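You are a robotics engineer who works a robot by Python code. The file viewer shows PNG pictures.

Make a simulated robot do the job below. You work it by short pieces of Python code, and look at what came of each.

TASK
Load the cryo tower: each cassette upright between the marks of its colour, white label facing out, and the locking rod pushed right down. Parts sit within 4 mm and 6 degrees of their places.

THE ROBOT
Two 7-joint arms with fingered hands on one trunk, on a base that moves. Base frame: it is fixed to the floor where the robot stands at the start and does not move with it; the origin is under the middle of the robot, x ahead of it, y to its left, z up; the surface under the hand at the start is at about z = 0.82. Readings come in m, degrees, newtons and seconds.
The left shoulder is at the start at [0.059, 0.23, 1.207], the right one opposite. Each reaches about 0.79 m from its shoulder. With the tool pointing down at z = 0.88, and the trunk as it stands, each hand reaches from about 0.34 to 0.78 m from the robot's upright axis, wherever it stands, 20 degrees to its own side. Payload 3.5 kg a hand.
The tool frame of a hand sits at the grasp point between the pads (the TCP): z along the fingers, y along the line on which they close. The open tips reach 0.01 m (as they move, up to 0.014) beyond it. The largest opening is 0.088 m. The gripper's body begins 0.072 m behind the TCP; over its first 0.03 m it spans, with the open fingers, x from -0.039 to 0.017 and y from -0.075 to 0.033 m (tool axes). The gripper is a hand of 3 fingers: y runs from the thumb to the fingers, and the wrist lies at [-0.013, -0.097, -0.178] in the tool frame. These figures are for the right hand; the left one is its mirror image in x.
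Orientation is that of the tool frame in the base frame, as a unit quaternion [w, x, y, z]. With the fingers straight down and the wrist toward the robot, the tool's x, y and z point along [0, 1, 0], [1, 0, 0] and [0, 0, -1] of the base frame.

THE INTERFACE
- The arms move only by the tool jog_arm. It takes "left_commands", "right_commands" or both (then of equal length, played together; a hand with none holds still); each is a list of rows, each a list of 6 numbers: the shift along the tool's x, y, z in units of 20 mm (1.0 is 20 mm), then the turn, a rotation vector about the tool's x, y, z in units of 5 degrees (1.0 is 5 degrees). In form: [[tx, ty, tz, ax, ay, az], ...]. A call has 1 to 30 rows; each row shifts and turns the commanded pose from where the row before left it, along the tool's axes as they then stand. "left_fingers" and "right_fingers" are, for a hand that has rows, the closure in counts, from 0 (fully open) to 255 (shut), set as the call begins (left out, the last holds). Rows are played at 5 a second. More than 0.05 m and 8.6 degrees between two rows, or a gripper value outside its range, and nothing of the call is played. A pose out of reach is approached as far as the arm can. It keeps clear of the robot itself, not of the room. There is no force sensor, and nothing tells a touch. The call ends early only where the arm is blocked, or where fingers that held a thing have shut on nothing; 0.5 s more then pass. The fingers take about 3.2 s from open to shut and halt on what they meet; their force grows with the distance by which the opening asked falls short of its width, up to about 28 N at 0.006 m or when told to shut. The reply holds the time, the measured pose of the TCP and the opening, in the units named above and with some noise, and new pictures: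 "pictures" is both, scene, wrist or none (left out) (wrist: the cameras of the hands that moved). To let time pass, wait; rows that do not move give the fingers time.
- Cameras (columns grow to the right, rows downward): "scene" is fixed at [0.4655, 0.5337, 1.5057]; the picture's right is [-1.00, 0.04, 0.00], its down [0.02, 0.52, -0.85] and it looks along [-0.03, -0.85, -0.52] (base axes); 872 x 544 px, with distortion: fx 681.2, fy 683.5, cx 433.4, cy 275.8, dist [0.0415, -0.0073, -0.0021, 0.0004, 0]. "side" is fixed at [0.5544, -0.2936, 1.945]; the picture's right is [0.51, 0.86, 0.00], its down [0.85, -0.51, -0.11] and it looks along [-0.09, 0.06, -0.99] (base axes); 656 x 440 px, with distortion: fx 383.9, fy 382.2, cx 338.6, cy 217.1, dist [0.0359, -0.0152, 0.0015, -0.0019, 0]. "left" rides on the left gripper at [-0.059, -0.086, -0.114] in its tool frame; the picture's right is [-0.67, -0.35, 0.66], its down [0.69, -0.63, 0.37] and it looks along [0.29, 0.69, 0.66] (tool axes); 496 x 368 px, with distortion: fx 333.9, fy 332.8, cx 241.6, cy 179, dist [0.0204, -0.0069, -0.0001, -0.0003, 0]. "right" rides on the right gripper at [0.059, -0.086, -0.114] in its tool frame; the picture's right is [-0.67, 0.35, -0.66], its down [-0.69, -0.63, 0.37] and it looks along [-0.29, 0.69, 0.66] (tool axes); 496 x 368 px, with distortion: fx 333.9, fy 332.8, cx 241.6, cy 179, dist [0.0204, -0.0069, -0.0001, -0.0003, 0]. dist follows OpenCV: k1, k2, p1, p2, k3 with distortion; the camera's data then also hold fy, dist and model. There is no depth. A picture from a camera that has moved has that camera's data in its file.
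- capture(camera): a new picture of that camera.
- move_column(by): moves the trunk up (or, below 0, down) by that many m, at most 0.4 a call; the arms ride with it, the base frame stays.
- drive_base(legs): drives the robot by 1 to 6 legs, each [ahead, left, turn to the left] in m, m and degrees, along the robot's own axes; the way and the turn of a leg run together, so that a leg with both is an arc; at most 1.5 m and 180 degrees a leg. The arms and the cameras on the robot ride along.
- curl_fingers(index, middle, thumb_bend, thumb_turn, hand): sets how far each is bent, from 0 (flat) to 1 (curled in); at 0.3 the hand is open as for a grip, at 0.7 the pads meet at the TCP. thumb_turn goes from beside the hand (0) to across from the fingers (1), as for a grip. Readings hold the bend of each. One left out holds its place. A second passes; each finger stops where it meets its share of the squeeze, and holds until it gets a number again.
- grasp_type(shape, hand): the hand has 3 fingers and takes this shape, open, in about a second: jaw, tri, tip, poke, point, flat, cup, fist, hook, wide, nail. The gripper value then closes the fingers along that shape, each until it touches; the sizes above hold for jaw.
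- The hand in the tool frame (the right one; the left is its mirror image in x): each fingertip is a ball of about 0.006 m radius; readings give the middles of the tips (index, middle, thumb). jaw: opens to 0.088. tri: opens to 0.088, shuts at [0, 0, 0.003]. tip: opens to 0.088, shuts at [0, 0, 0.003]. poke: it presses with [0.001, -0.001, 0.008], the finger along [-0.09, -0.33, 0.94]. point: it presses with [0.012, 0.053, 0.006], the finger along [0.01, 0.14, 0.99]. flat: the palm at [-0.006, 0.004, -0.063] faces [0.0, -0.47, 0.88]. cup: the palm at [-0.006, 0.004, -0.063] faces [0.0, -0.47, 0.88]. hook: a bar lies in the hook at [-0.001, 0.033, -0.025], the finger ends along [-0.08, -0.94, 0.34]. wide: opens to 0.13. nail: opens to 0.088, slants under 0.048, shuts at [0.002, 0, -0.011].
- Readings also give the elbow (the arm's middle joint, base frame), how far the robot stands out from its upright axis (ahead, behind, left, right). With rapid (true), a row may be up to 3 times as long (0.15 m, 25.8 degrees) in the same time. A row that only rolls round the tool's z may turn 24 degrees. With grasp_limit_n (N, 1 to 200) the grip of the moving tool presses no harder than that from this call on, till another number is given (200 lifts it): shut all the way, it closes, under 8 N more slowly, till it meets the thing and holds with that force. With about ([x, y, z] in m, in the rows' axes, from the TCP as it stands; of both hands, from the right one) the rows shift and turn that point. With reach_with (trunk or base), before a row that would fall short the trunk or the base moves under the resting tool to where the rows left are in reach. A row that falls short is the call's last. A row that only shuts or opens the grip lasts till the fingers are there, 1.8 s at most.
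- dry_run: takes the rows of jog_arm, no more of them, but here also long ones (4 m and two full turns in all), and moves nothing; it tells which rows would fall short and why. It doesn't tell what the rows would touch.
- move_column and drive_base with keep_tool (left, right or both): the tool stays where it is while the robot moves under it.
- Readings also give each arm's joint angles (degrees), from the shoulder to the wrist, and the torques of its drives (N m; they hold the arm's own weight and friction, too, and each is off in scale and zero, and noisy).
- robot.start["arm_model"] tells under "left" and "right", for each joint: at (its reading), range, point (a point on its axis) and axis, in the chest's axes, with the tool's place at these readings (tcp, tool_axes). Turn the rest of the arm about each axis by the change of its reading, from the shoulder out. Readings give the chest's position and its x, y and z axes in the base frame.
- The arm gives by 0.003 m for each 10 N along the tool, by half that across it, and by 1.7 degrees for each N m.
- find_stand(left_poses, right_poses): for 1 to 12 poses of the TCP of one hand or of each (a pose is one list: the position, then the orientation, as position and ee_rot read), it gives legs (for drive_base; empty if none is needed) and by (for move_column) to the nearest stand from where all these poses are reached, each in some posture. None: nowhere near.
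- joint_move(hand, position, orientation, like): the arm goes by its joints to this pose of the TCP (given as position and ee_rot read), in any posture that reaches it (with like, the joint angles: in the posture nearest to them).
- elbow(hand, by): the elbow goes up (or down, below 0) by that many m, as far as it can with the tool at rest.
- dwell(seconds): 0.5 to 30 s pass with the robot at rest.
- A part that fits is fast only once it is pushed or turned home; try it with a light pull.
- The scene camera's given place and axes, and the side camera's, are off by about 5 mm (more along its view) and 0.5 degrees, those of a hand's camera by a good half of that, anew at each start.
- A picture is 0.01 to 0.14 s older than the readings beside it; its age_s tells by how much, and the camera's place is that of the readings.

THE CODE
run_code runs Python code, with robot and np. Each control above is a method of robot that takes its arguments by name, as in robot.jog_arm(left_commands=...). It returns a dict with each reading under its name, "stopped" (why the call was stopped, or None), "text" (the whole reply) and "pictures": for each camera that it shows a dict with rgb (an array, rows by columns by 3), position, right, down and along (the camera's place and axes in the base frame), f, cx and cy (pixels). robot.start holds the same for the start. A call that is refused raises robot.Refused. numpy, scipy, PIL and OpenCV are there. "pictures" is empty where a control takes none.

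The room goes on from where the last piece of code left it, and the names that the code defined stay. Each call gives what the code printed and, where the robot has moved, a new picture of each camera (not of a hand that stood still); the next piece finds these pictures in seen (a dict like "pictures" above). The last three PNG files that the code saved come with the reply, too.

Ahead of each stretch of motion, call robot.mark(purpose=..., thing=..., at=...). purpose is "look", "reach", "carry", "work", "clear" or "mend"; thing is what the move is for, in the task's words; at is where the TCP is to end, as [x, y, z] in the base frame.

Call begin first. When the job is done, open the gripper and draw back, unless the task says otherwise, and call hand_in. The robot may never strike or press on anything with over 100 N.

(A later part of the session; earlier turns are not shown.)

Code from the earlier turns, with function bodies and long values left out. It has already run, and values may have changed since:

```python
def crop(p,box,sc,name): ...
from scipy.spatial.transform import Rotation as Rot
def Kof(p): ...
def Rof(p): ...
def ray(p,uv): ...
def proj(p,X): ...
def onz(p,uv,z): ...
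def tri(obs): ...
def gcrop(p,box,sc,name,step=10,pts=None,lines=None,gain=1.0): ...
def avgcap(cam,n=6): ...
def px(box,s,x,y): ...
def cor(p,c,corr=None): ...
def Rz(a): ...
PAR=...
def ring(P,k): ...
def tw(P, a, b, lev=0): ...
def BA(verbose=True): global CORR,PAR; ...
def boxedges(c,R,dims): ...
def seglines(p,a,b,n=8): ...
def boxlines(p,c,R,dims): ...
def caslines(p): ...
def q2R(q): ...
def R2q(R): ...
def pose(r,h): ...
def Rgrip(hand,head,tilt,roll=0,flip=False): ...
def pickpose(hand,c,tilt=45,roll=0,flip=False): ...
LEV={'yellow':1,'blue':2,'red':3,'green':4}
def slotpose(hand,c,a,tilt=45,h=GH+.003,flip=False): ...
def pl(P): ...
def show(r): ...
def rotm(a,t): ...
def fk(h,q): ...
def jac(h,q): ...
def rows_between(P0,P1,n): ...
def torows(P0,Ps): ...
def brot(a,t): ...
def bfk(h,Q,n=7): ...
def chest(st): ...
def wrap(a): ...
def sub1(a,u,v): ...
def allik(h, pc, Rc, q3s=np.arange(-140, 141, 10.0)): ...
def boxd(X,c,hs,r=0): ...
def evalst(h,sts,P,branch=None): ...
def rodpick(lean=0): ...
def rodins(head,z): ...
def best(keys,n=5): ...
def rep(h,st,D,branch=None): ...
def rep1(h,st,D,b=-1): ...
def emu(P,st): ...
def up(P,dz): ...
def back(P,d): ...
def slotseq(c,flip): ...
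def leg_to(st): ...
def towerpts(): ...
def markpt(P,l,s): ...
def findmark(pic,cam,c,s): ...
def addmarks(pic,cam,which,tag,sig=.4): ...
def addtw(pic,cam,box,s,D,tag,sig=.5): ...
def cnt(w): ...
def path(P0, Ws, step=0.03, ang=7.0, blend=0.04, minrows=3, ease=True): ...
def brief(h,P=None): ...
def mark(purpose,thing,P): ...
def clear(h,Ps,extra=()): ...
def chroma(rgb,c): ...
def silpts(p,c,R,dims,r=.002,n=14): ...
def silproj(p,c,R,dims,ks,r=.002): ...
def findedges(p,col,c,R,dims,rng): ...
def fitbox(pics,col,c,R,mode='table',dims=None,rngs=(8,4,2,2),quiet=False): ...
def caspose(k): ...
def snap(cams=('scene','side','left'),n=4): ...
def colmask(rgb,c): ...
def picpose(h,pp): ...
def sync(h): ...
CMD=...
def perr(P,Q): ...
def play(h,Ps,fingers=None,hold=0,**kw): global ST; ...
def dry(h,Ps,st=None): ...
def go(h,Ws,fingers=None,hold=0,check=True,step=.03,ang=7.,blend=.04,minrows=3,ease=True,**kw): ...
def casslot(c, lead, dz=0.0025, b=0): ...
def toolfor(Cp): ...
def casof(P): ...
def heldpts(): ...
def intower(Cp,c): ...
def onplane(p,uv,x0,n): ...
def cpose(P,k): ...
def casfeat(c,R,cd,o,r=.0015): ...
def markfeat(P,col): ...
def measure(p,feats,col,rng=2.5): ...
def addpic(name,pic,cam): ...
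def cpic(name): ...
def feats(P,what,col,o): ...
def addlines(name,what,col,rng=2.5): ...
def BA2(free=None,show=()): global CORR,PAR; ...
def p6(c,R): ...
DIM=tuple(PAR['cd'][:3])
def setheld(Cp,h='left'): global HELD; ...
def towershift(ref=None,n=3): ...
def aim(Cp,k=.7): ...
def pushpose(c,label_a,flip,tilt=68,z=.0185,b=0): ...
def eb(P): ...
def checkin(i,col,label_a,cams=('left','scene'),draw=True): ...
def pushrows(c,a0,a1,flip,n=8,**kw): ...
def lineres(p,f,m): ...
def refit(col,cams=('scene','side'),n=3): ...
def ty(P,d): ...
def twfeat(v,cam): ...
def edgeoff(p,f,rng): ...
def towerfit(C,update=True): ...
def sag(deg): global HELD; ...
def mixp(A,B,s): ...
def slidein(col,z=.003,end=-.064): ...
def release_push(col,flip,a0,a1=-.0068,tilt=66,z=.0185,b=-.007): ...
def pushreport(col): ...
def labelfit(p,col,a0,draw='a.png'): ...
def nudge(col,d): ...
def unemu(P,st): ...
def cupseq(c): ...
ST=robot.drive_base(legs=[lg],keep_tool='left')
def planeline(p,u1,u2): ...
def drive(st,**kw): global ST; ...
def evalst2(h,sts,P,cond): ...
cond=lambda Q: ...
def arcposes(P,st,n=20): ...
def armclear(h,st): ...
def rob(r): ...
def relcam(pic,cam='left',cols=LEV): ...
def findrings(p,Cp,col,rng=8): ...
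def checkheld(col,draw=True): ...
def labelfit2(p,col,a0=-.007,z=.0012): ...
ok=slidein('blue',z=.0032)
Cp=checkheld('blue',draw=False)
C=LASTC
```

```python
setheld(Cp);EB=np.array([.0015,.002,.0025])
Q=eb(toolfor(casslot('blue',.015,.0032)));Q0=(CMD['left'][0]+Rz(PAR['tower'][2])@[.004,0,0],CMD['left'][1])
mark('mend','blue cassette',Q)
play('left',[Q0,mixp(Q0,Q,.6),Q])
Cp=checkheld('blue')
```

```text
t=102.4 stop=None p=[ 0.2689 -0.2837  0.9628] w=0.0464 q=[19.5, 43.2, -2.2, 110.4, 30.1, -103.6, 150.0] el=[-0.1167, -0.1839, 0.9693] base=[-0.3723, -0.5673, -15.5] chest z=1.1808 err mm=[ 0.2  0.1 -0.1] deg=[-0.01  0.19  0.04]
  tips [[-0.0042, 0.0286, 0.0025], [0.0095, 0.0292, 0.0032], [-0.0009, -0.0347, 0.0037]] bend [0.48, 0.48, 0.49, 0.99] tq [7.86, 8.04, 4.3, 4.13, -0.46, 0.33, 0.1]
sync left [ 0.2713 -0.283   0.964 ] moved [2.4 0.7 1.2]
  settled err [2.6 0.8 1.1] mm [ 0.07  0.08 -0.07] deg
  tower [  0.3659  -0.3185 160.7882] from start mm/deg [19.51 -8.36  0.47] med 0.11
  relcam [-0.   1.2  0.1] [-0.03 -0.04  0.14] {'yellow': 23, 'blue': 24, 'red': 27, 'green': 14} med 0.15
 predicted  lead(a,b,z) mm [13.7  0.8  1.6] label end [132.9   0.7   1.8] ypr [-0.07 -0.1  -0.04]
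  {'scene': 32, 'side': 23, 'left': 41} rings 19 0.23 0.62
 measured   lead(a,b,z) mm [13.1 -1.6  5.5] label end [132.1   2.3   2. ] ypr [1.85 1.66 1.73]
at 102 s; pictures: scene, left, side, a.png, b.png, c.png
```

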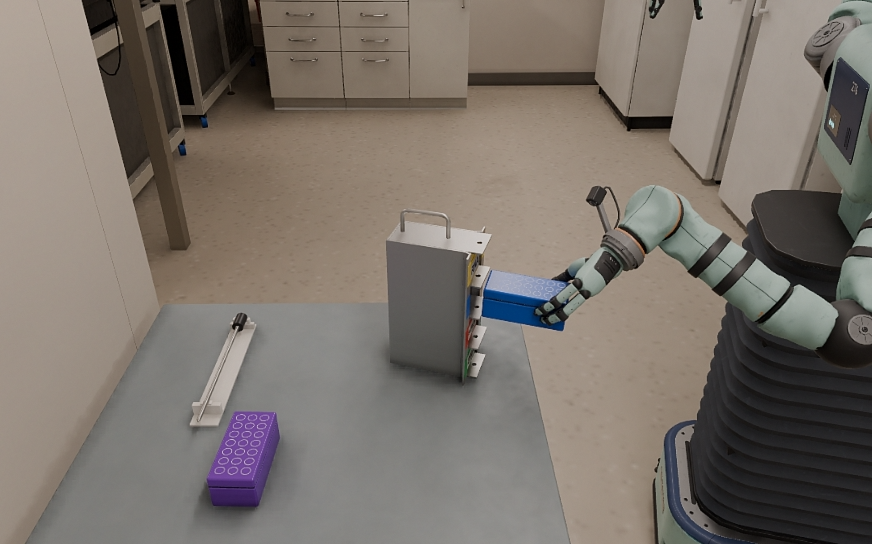

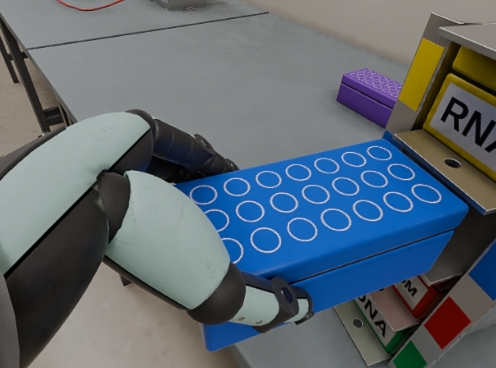

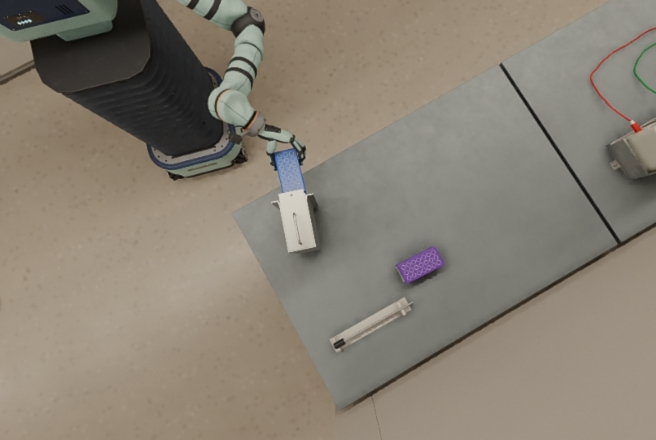

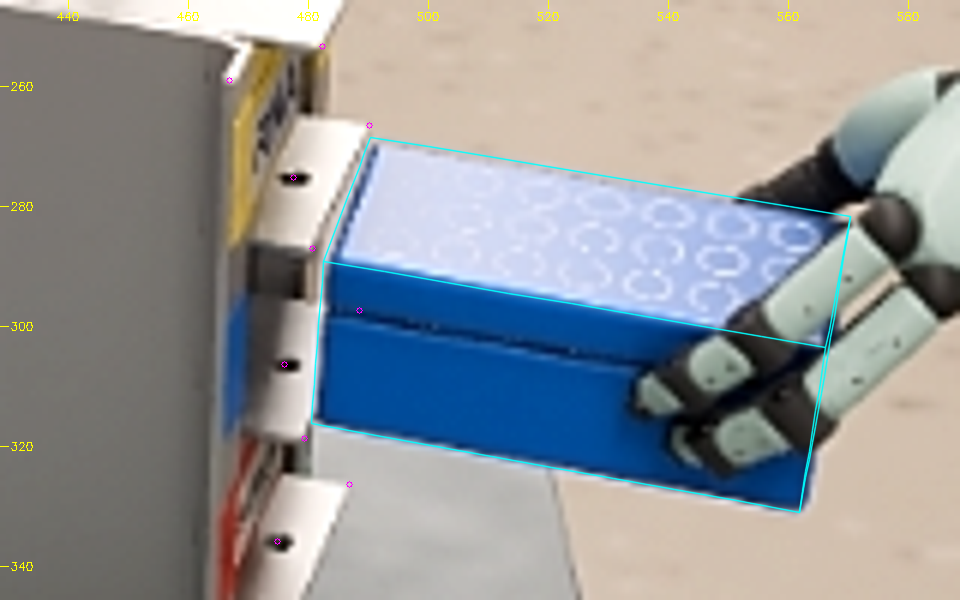

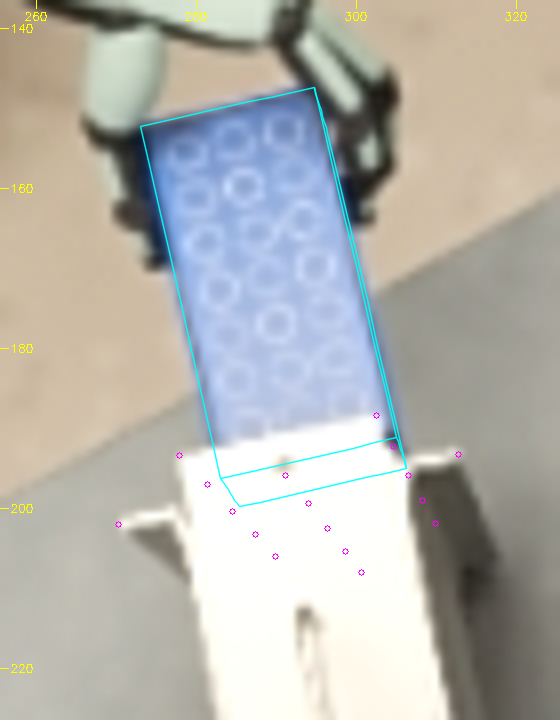

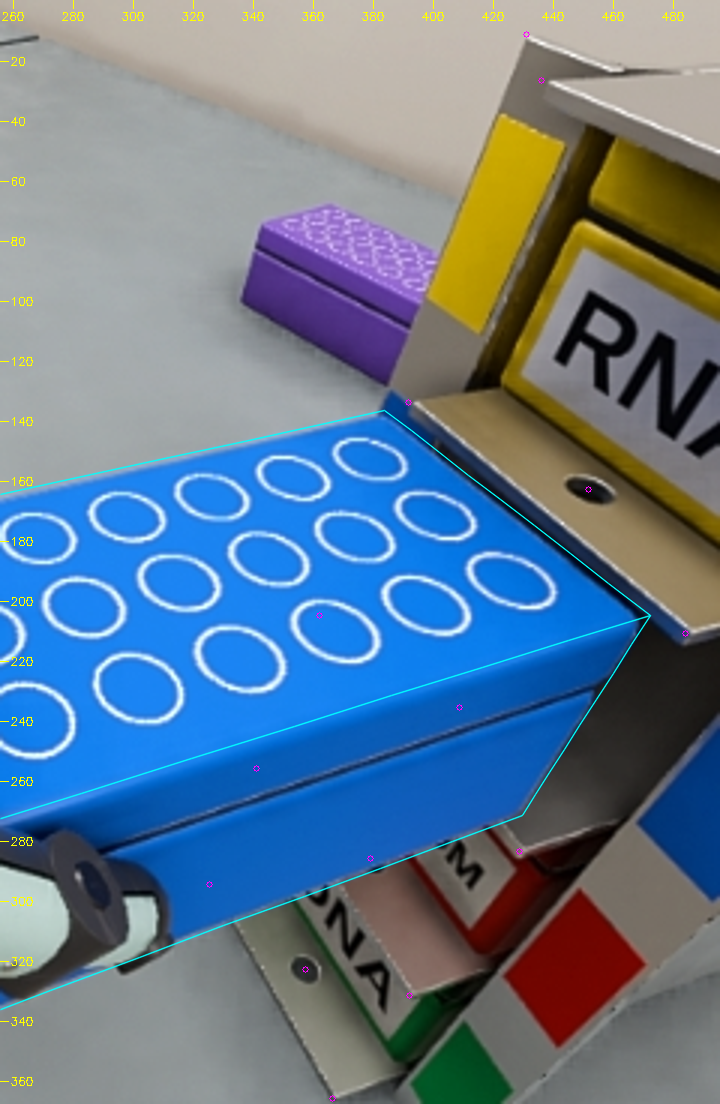

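```python
setheld(Cp);EB=np.array([.002,.001,.0014])
Q=eb(toolfor(casslot('blue',.0135,.0039)));Q2=eb(toolfor(casslot('blue',.008,.0039)))
mark('carry','blue cassette',toolfor(casslot('blue',-.064)))
play('left',[mixp(CMD['left'],Q,.5),Q,mixp(Q,Q2,.25),mixp(Q,Q2,.6),Q2])
Cp=checkheld('blue')
```

```text
t=103.6 stop=None p=[ 0.2755 -0.2822  0.9663] w=0.0464 q=[20.6, 45.2, -3.6, 109.2, 31.1, -102.7, 148.3] el=[-0.1121, -0.1824, 0.9771] base=[-0.3725, -0.5672, -15.5] chest z=1.1803 err mm=[0.4 3.4 2.6] deg=[-0.14 -0.19  0.28]
  tips [[-0.0043, 0.0303, 0.0029], [0.0087, 0.0295, 0.0028], [0.0009, -0.0345, 0.0027]] bend [0.48, 0.48, 0.5, 1.0] tq [9.52, 8.88, 4.4, 5.27, -0.53, 0.75, 0.13]
sync left [ 0.2758 -0.2814  0.9661] moved [ 0.3  0.8 -0.2]
  settled err [0.7 4.2 2.5] mm [-0.11 -0.27  0.16] deg
  tower [  0.3675  -0.3177 160.0859] from start mm/deg [21.13 -7.48 -0.24] med 0.12
  relcam [0.7 1.7 0.2] [-0.09  0.04  0.12] {'yellow': 21, 'blue': 27, 'red': 27, 'green': 13} med 0.1
 predicted  lead(a,b,z) mm [11.3 -1.3  5.4] label end [130.5   0.5   4.8] ypr [0.87 0.29 0.01]
  {'scene': 34, 'side': 18, 'left': 35} rings 19 0.21 0.55
 measured   lead(a,b,z) mm [11.2 -0.1  4.7] label end [130.4  -0.3   3.7] ypr [-0.11  0.47 -0.96]
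at 104 s; pictures: scene, left, side, a.png, b.png, c.png
```

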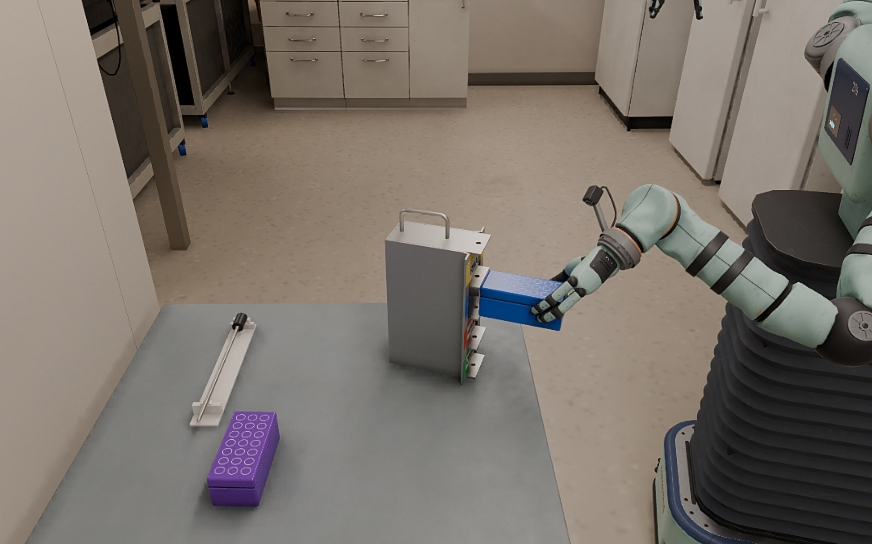

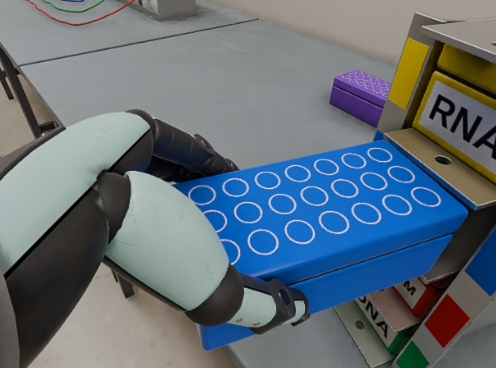

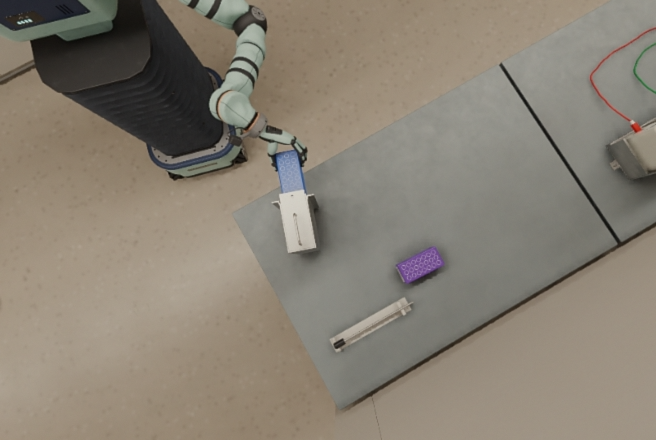

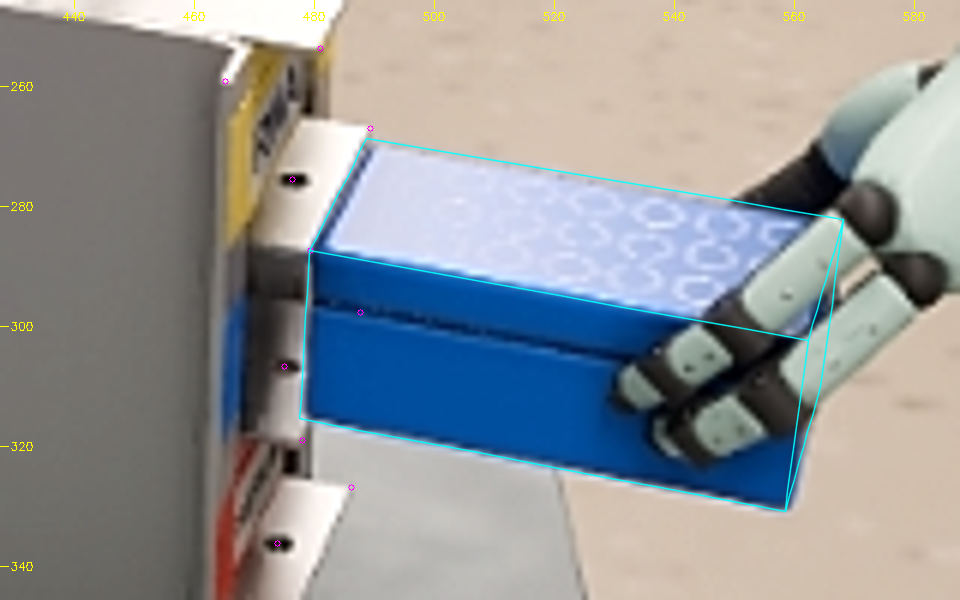

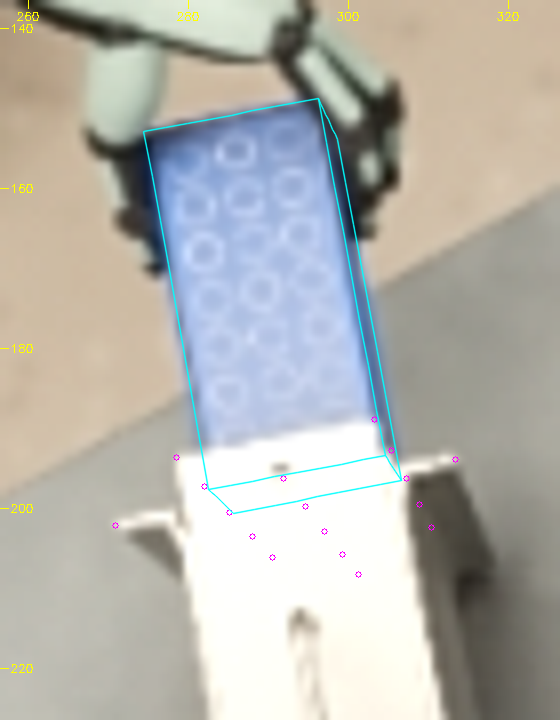

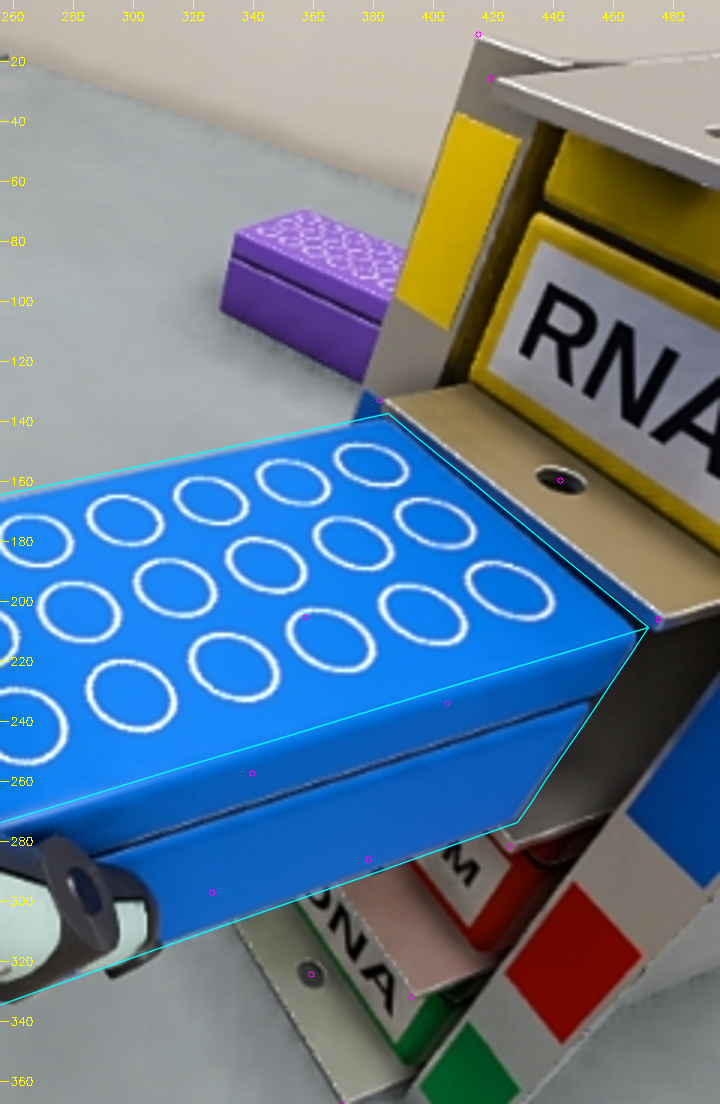

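```python
def relmove(da,db,dz,roll=0,pitch=0,yaw=0):
    Rt=Rz(PAR['tower'][2]);c=casof(CMD['left']);nose=c[0]+c[1]@[-DIM[0]/2,0,0];M=Rt@Rot.from_euler('ZYX',[yaw,pitch,roll],degrees=True).as_matrix()@Rt.T
    return nose+M@(CMD['left'][0]-nose)+Rt@[da,db,dz],M@CMD['left'][1]
Q=relmove(-.0005,0,-.0025,roll=.5)
play('left',rows_between(CMD['left'],Q,3))
Cp=checkheld('blue')
```

```text
t=104.5 stop=None p=[ 0.275  -0.2823  0.9619] w=0.0464 q=[20.4, 45.2, -3.8, 109.0, 30.6, -102.2, 148.4] el=[-0.1106, -0.1804, 0.9788] base=[-0.3724, -0.5673, -15.5] chest z=1.1803 err mm=[-0.6  3.4  0.8] deg=[ 0.31 -0.51  0.27]
  tips [[-0.0043, 0.0303, 0.0029], [0.0087, 0.0295, 0.0028], [0.0009, -0.0345, 0.0027]] bend [0.48, 0.48, 0.5, 1.0] tq [8.61, 9.43, 4.56, 5.06, -0.44, 0.74, 0.03]
sync left [ 0.2763 -0.2819  0.9631] moved [1.3 0.4 1.2]
  settled err [0.8 3.9 2. ] mm [ 0.39 -0.4   0.15] deg
  tower [  0.3677  -0.3179 160.1827] from start mm/deg [21.3  -7.74 -0.14] med 0.11
  relcam [ 1.   1.2 -0.2] [-0.1   0.05  0.04] {'yellow': 22, 'blue': 26, 'red': 27, 'green': 12} med 0.11
 predicted  lead(a,b,z) mm [11.  -1.3  2.3] label end [130.1   0.3   1.8] ypr [ 0.76  0.25 -0.  ]
  {'scene': 38, 'side': 21, 'left': 36} rings 19 0.22 0.59
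 measured   lead(a,b,z) mm [9.7 0.  4.7] label end [128.8  -0.4   0.4] ypr [-0.21  2.06 -0.94]
at 104 s; pictures: scene, side, a.png, b.png, c.png
```

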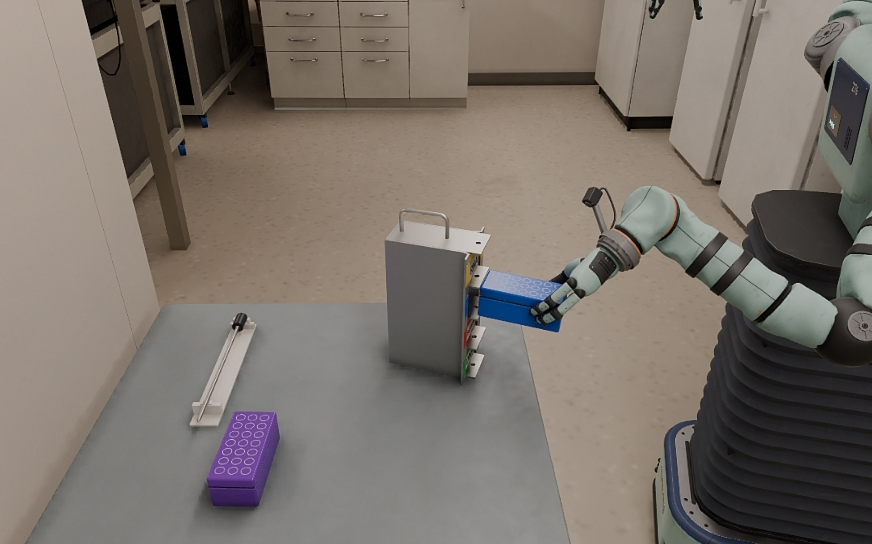

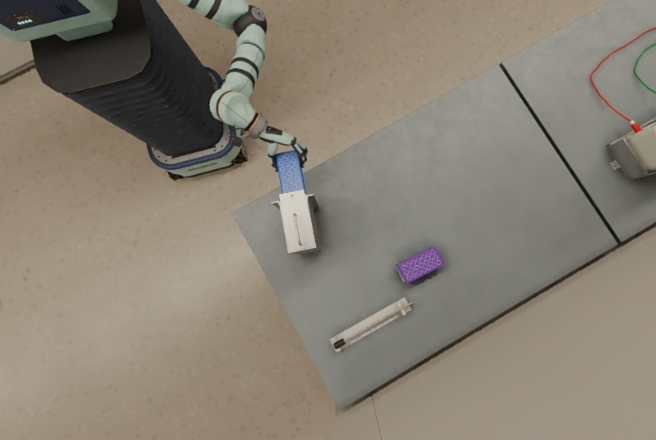

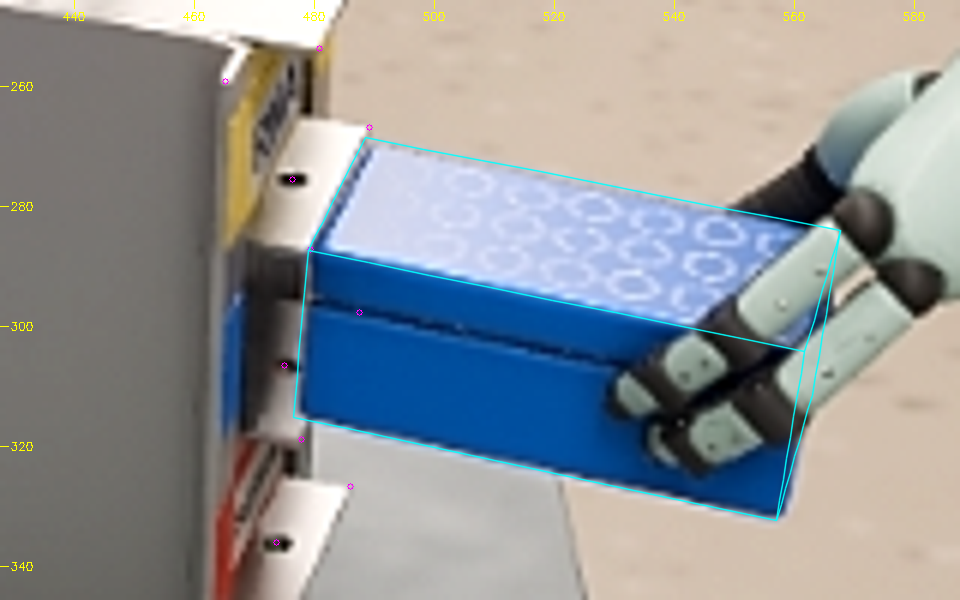

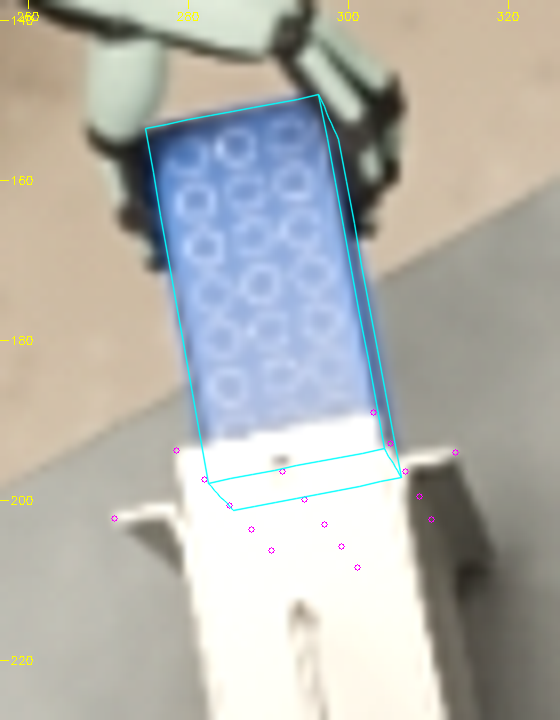

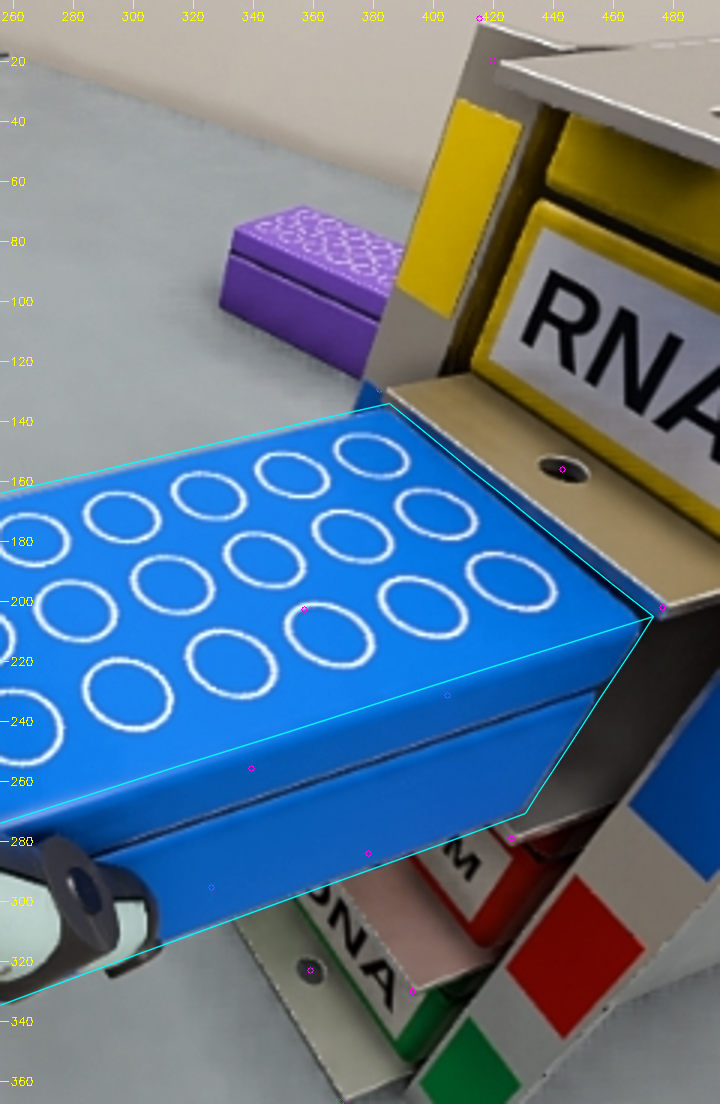

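```python
Q=relmove(.0032,0,-.001)
mark('mend','blue cassette',Q)
play('left',rows_between(CMD['left'],Q,2))
Cp=checkheld('blue')
```

```text
t=105.3 stop=None p=[ 0.2736 -0.2837  0.9613] w=0.0464 q=[20.0, 44.9, -3.4, 109.4, 31.2, -102.6, 148.3] el=[-0.1123, -0.18, 0.9775] base=[-0.3723, -0.5673, -15.5] chest z=1.1799 err mm=[1.1 1.  1.2] deg=[-0.02  0.07  0.11]
  tips [[-0.0049, 0.0305, 0.003], [0.0087, 0.0295, 0.0028], [-0.0002, -0.0338, 0.0031]] bend [0.48, 0.48, 0.5, 1.0] tq [7.96, 8.36, 4.53, 4.82, -0.53, 0.18, 0.05]
sync left [ 0.2745 -0.2833  0.9614] moved [0.9 0.4 0.1]
  settled err [2.  1.4 1.2] mm [-0.07  0.05  0.04] deg
  tower [  0.3678  -0.318  160.1997] from start mm/deg [21.4  -7.81 -0.12] med 0.11
  relcam [-0.   0.8  0.2] [-0.06 -0.    0.06] {'yellow': 22, 'blue': 26, 'red': 27, 'green': 17} med 0.12
 predicted  lead(a,b,z) mm [12.4  1.1  0.2] label end [131.6   2.4   0.3] ypr [ 0.63 -0.04  0.58]
  {'scene': 31, 'side': 18, 'left': 46} rings 19 0.24 0.59
 measured   lead(a,b,z) mm [12.8  1.6 -1.1] label end [132.    0.4   0.5] ypr [-0.59 -0.73 -0.46]
at 105 s; pictures: scene, side, a.png, b.png, c.png
```

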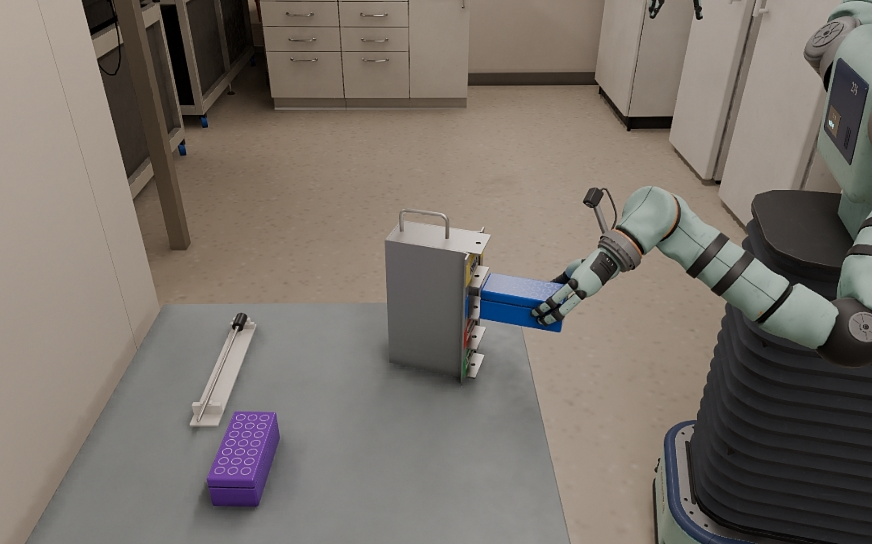

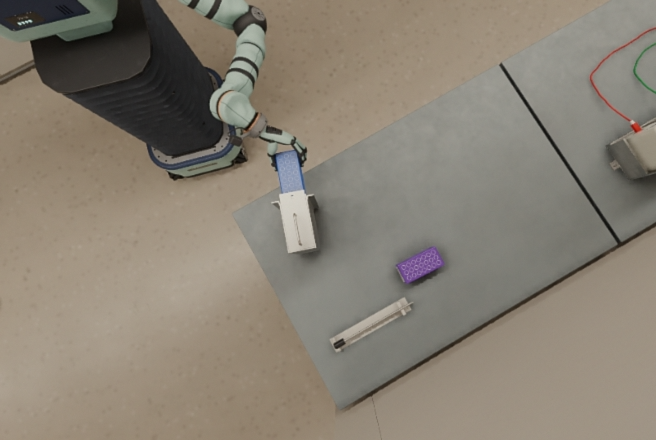

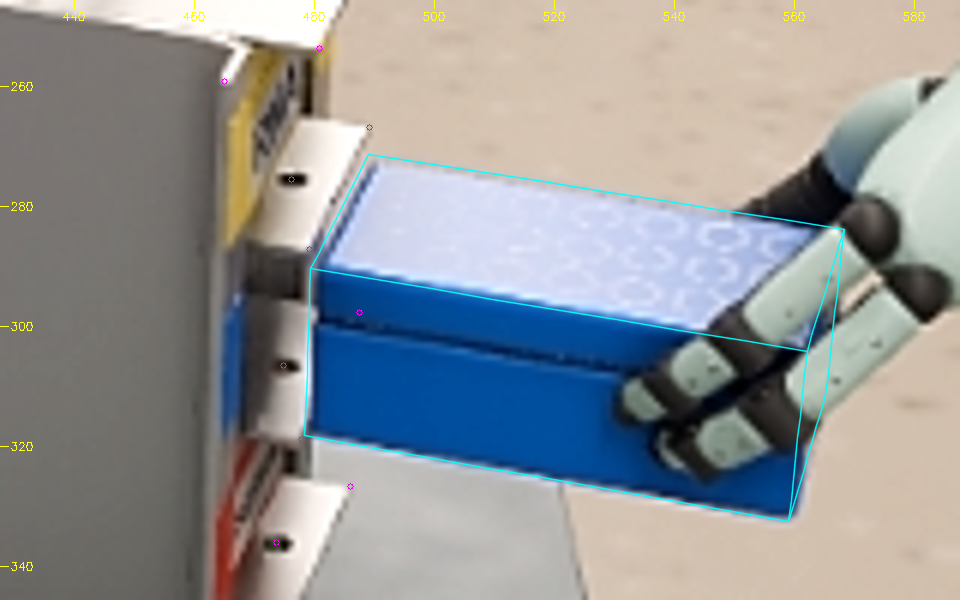

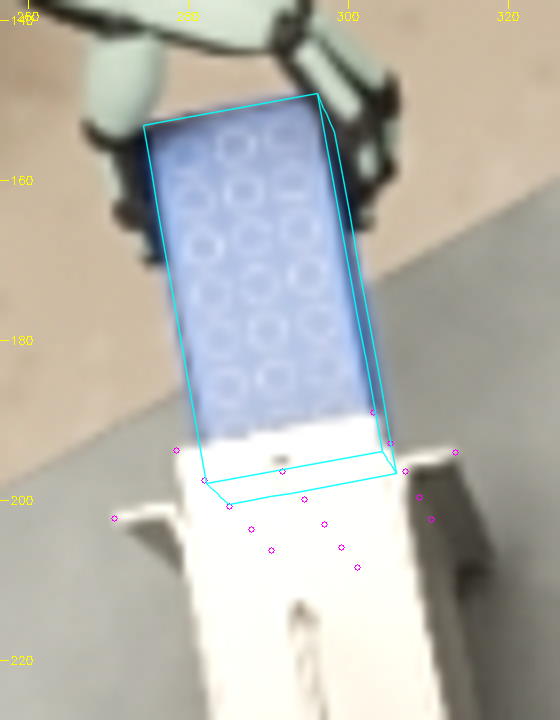

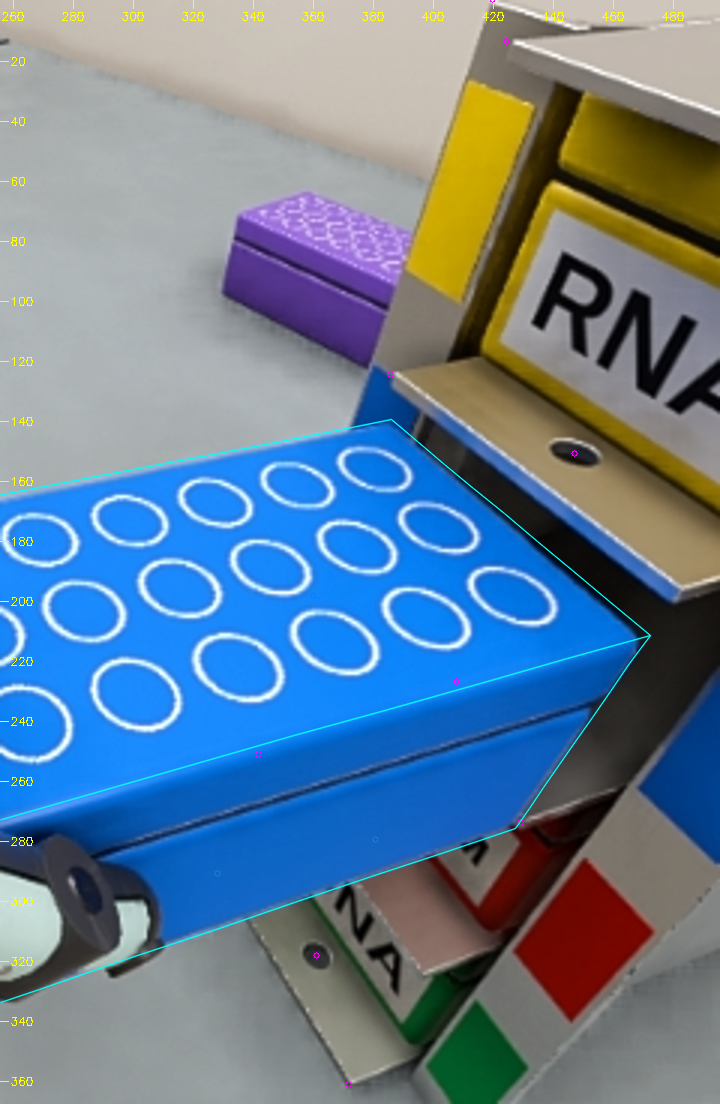

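```python
setheld(Cp);EB=np.array([.002,.0013,.0013])
def castilt(col,lead,z,pitch):
    R=Rz(PAR['tower'][2])@Rot.from_euler('y',pitch,degrees=True).as_matrix()
    return tw(PAR,lead,0,LEV[col])+[0,0,z]+R@[DIM[0]/2,0,DIM[2]/2],R
Ks=[(.0155,.002,2),(.0155,.005,5),(.0135,.006,8),(.0105,.006,8.5),(.0085,.0055,8.5),(.008,.003,8.5),(.008,.0005,8.5)]
intower(castilt('blue',*Ks[-1]),'blue')
Ps=[eb(toolfor(castilt('blue',*k))) for k in Ks];print(dry('left',Ps))
mark('carry','blue cassette',toolfor(casslot('blue',-.064)))
play('left',Ps)
Cp=checkheld('blue')
```

```text
lead(a,b,z) mm [8.  0.  0.5] label end [125.9   0.  -17.1] ypr [-0.   8.5  0. ]
every row is in reach
t=107.0 stop=None p=[ 0.2734 -0.2834  0.9475] w=0.0464 q=[14.8, 42.0, -3.0, 109.6, 17.9, -88.9, 150.6] el=[-0.1404, -0.18, 0.9584] base=[-0.3724, -0.5673, -15.5] chest z=1.1797 err mm=[-0.3  0.6  0.2] deg=[-0.01 -0.12 -0.23]
  tips [[-0.0049, 0.0305, 0.003], [0.0087, 0.0295, 0.0028], [-0.0002, -0.0338, 0.0031]] bend [0.48, 0.48, 0.5, 1.0] tq [7.35, 8.45, 3.81, 4.71, -0.51, 0.36, 0.07]
sync left [ 0.2758 -0.2821  0.9482] moved [2.4 1.3 0.7]
  settled err [2.1 1.8 0.9] mm [ 0.04 -0.2  -0.16] deg
  tower [  0.3678  -0.318  160.1968] from start mm/deg [21.37 -7.8  -0.13] med 0.11
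  relcam [-0.2  1.6 -1.1] [-0.07  0.02  0.1 ] {'yellow': 22, 'blue': 25, 'red': 27, 'green': 15} med 0.1
 predicted  lead(a,b,z) mm [ 8.  -0.3  0.3] label end [125.9  -0.7 -17.6] ypr [-0.17  8.68 -0.11]
  {'scene': 42, 'side': 24, 'left': 44} rings 19 0.26 0.53
 measured   lead(a,b,z) mm [8.8 1.  1.5] label end [126.4   1.1 -17.6] ypr [ 0.02  9.21 -0.09]
at 107 s; pictures: scene, left, side, a.png, b.png, c.png
```

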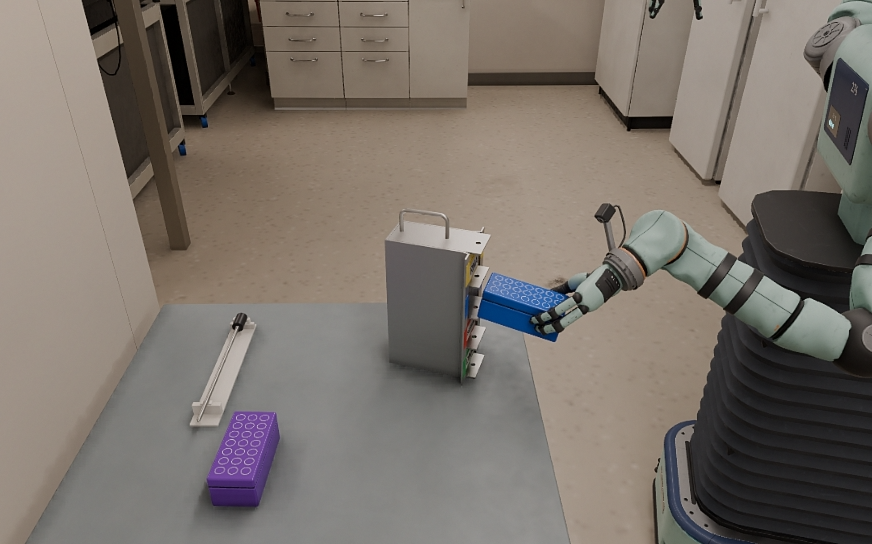

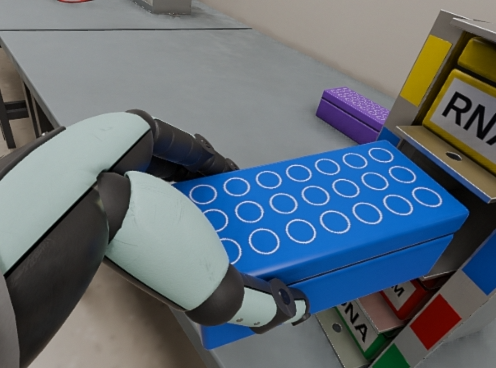

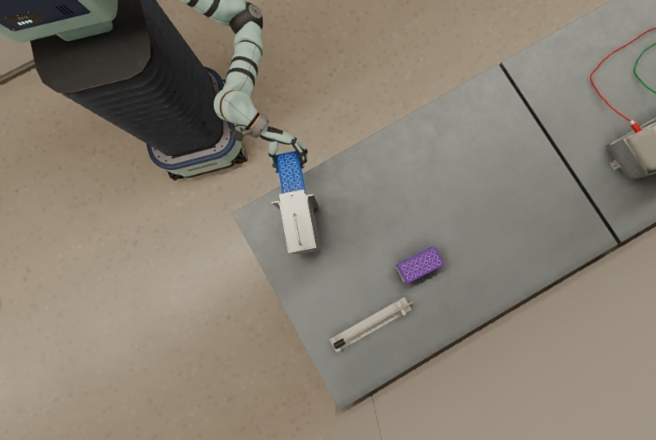

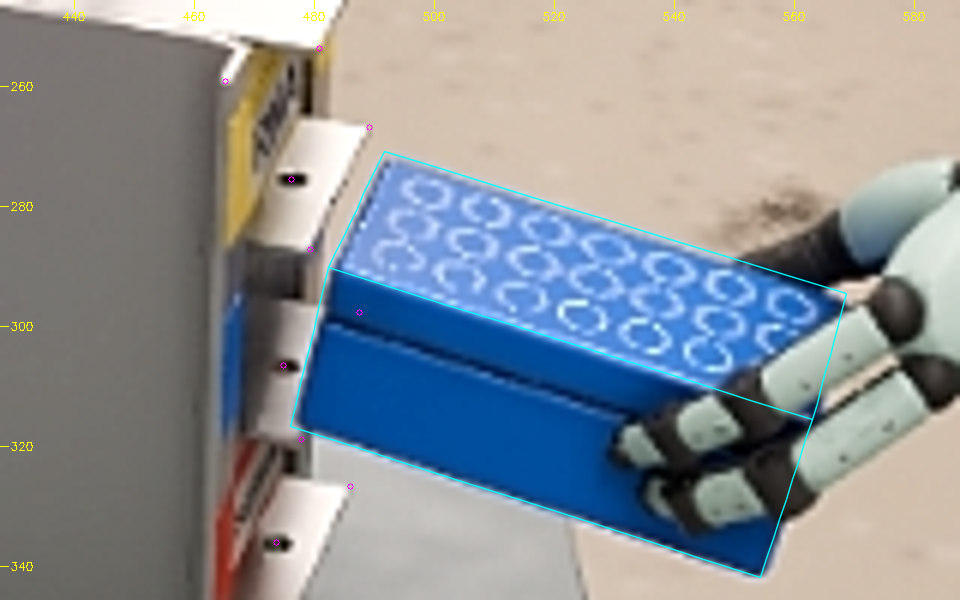

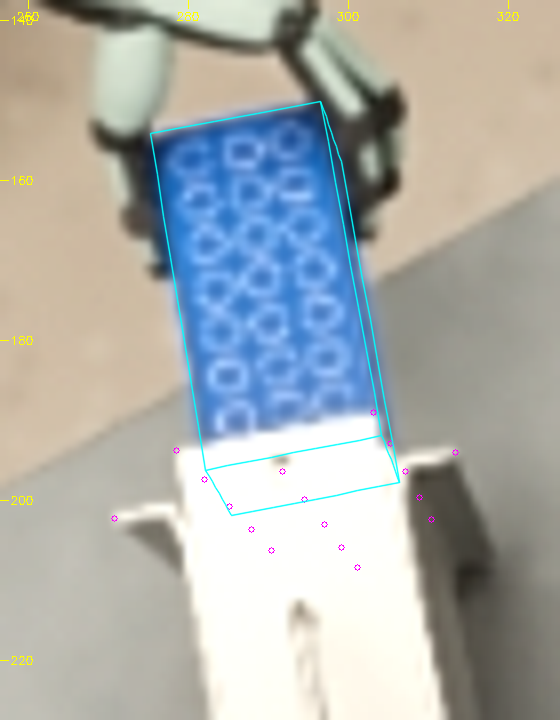

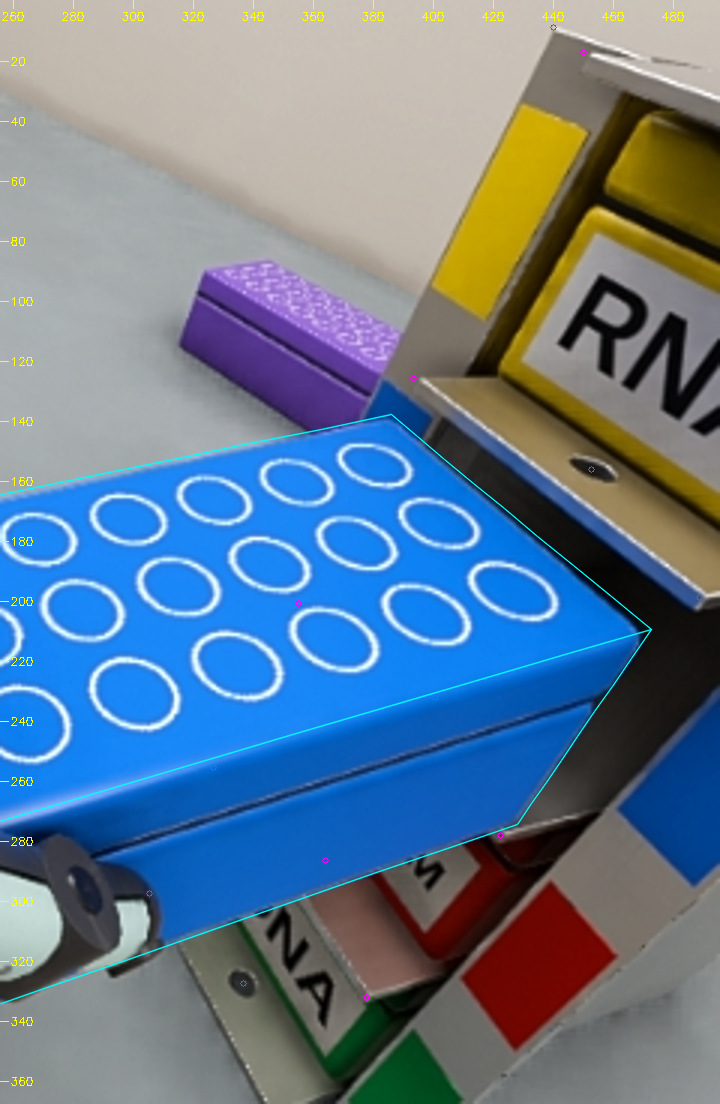

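```python
def towermoved():
    A,C=snap(('scene','side'),3);t0=PAR['tower'].copy();towerfit(C);towerfit(C);return np.linalg.norm((PAR['tower']-t0)[:2])
EB=np.array([.002,.0008,.0013]);ref=avgcap('scene',3)
Ks=[(.007,.0005,7),(.005,.0005,5),(.002,.0008,3),(-.002,.001,1.3),(-.006,.0012,.4),(-.009,.0015,0)]
play('left',[eb(toolfor(castilt('blue',*k))) for k in Ks]);s=towershift(ref)
if np.abs(s[:,:2]).max()<.6 and s[0,2]>.98:
    ls=-.009+(-.064+.009)*np.array([.09,.21,.35,.5,.65,.8,.92,1])
    play('left',[eb(toolfor(casslot('blue',l,.002))) for l in ls]);s=towershift(ref)
towermoved();intower(casof(pose(ST,'left')),'blue')
```

```text
t=108.6 stop=None p=[ 0.2936 -0.2885  0.963 ] w=0.0464 q=[23.4, 41.0, -1.7, 104.9, 28.0, -100.5, 144.0] el=[-0.1015, -0.1983, 0.9708] base=[-0.3724, -0.5673, -15.5] chest z=1.1797 err mm=[0.7 1.9 1.5] deg=[ 0.01  0.18 -0.17]
  tips [[-0.0049, 0.0305, 0.003], [0.0087, 0.0295, 0.0028], [-0.0002, -0.0338, 0.0031]] bend [0.48, 0.48, 0.5, 1.0] tq [9.44, 7.93, 3.59, 5.23, -0.46, 0.23, 0.05]
sync left [ 0.2934 -0.2873  0.9628] moved [-0.2  1.2 -0.2]
  settled err [0.5 3.1 1.3] mm [ 0.16  0.15 -0.23] deg
  tower shift px [[-0.04, 0.02, 1.0], [-0.05, -0.06, 1.0]]
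t=110.6 stop=None p=[ 0.3442 -0.3082  0.9629] w=0.0456 q=[33.3, 40.2, -6.9, 91.4, 24.9, -94.7, 143.0] el=[-0.0599, -0.2259, 0.9873] base=[-0.3724, -0.5673, -15.5] chest z=1.1799 err mm=[-0.5  0.8  0.9] deg=[ 0.01  0.18 -0.17]
  tips [[-0.0034, 0.03, 0.0033], [0.0102, 0.03, 0.0037], [-0.0002, -0.0338, 0.0031]] bend [0.48, 0.48, 0.5, 1.0] tq [10.91, 8.22, 3.54, 5.55, -0.56, 0.17, 0.08]
sync left [ 0.3465 -0.3073  0.9619] moved [ 2.3  0.9 -1. ]
  settled err [ 1.8  1.7 -0.1] mm [ 0.16  0.14 -0.32] deg
  tower shift px [[-0.04, 0.02, 1.0], [-0.04, -0.04, 1.0]]
  tower [  0.3678  -0.318  160.2126] from start mm/deg [21.37 -7.81 -0.11] med 0.11
  tower [  0.3678  -0.318  160.2126] from start mm/deg [21.37 -7.81 -0.11] med 0.11
  lead(a,b,z) mm [-63.4  -0.3   0.3] label end [55.8 -1.   0.7] ypr [-0.34 -0.19 -0.1 ]
at 111 s; pictures: scene, left, side
```

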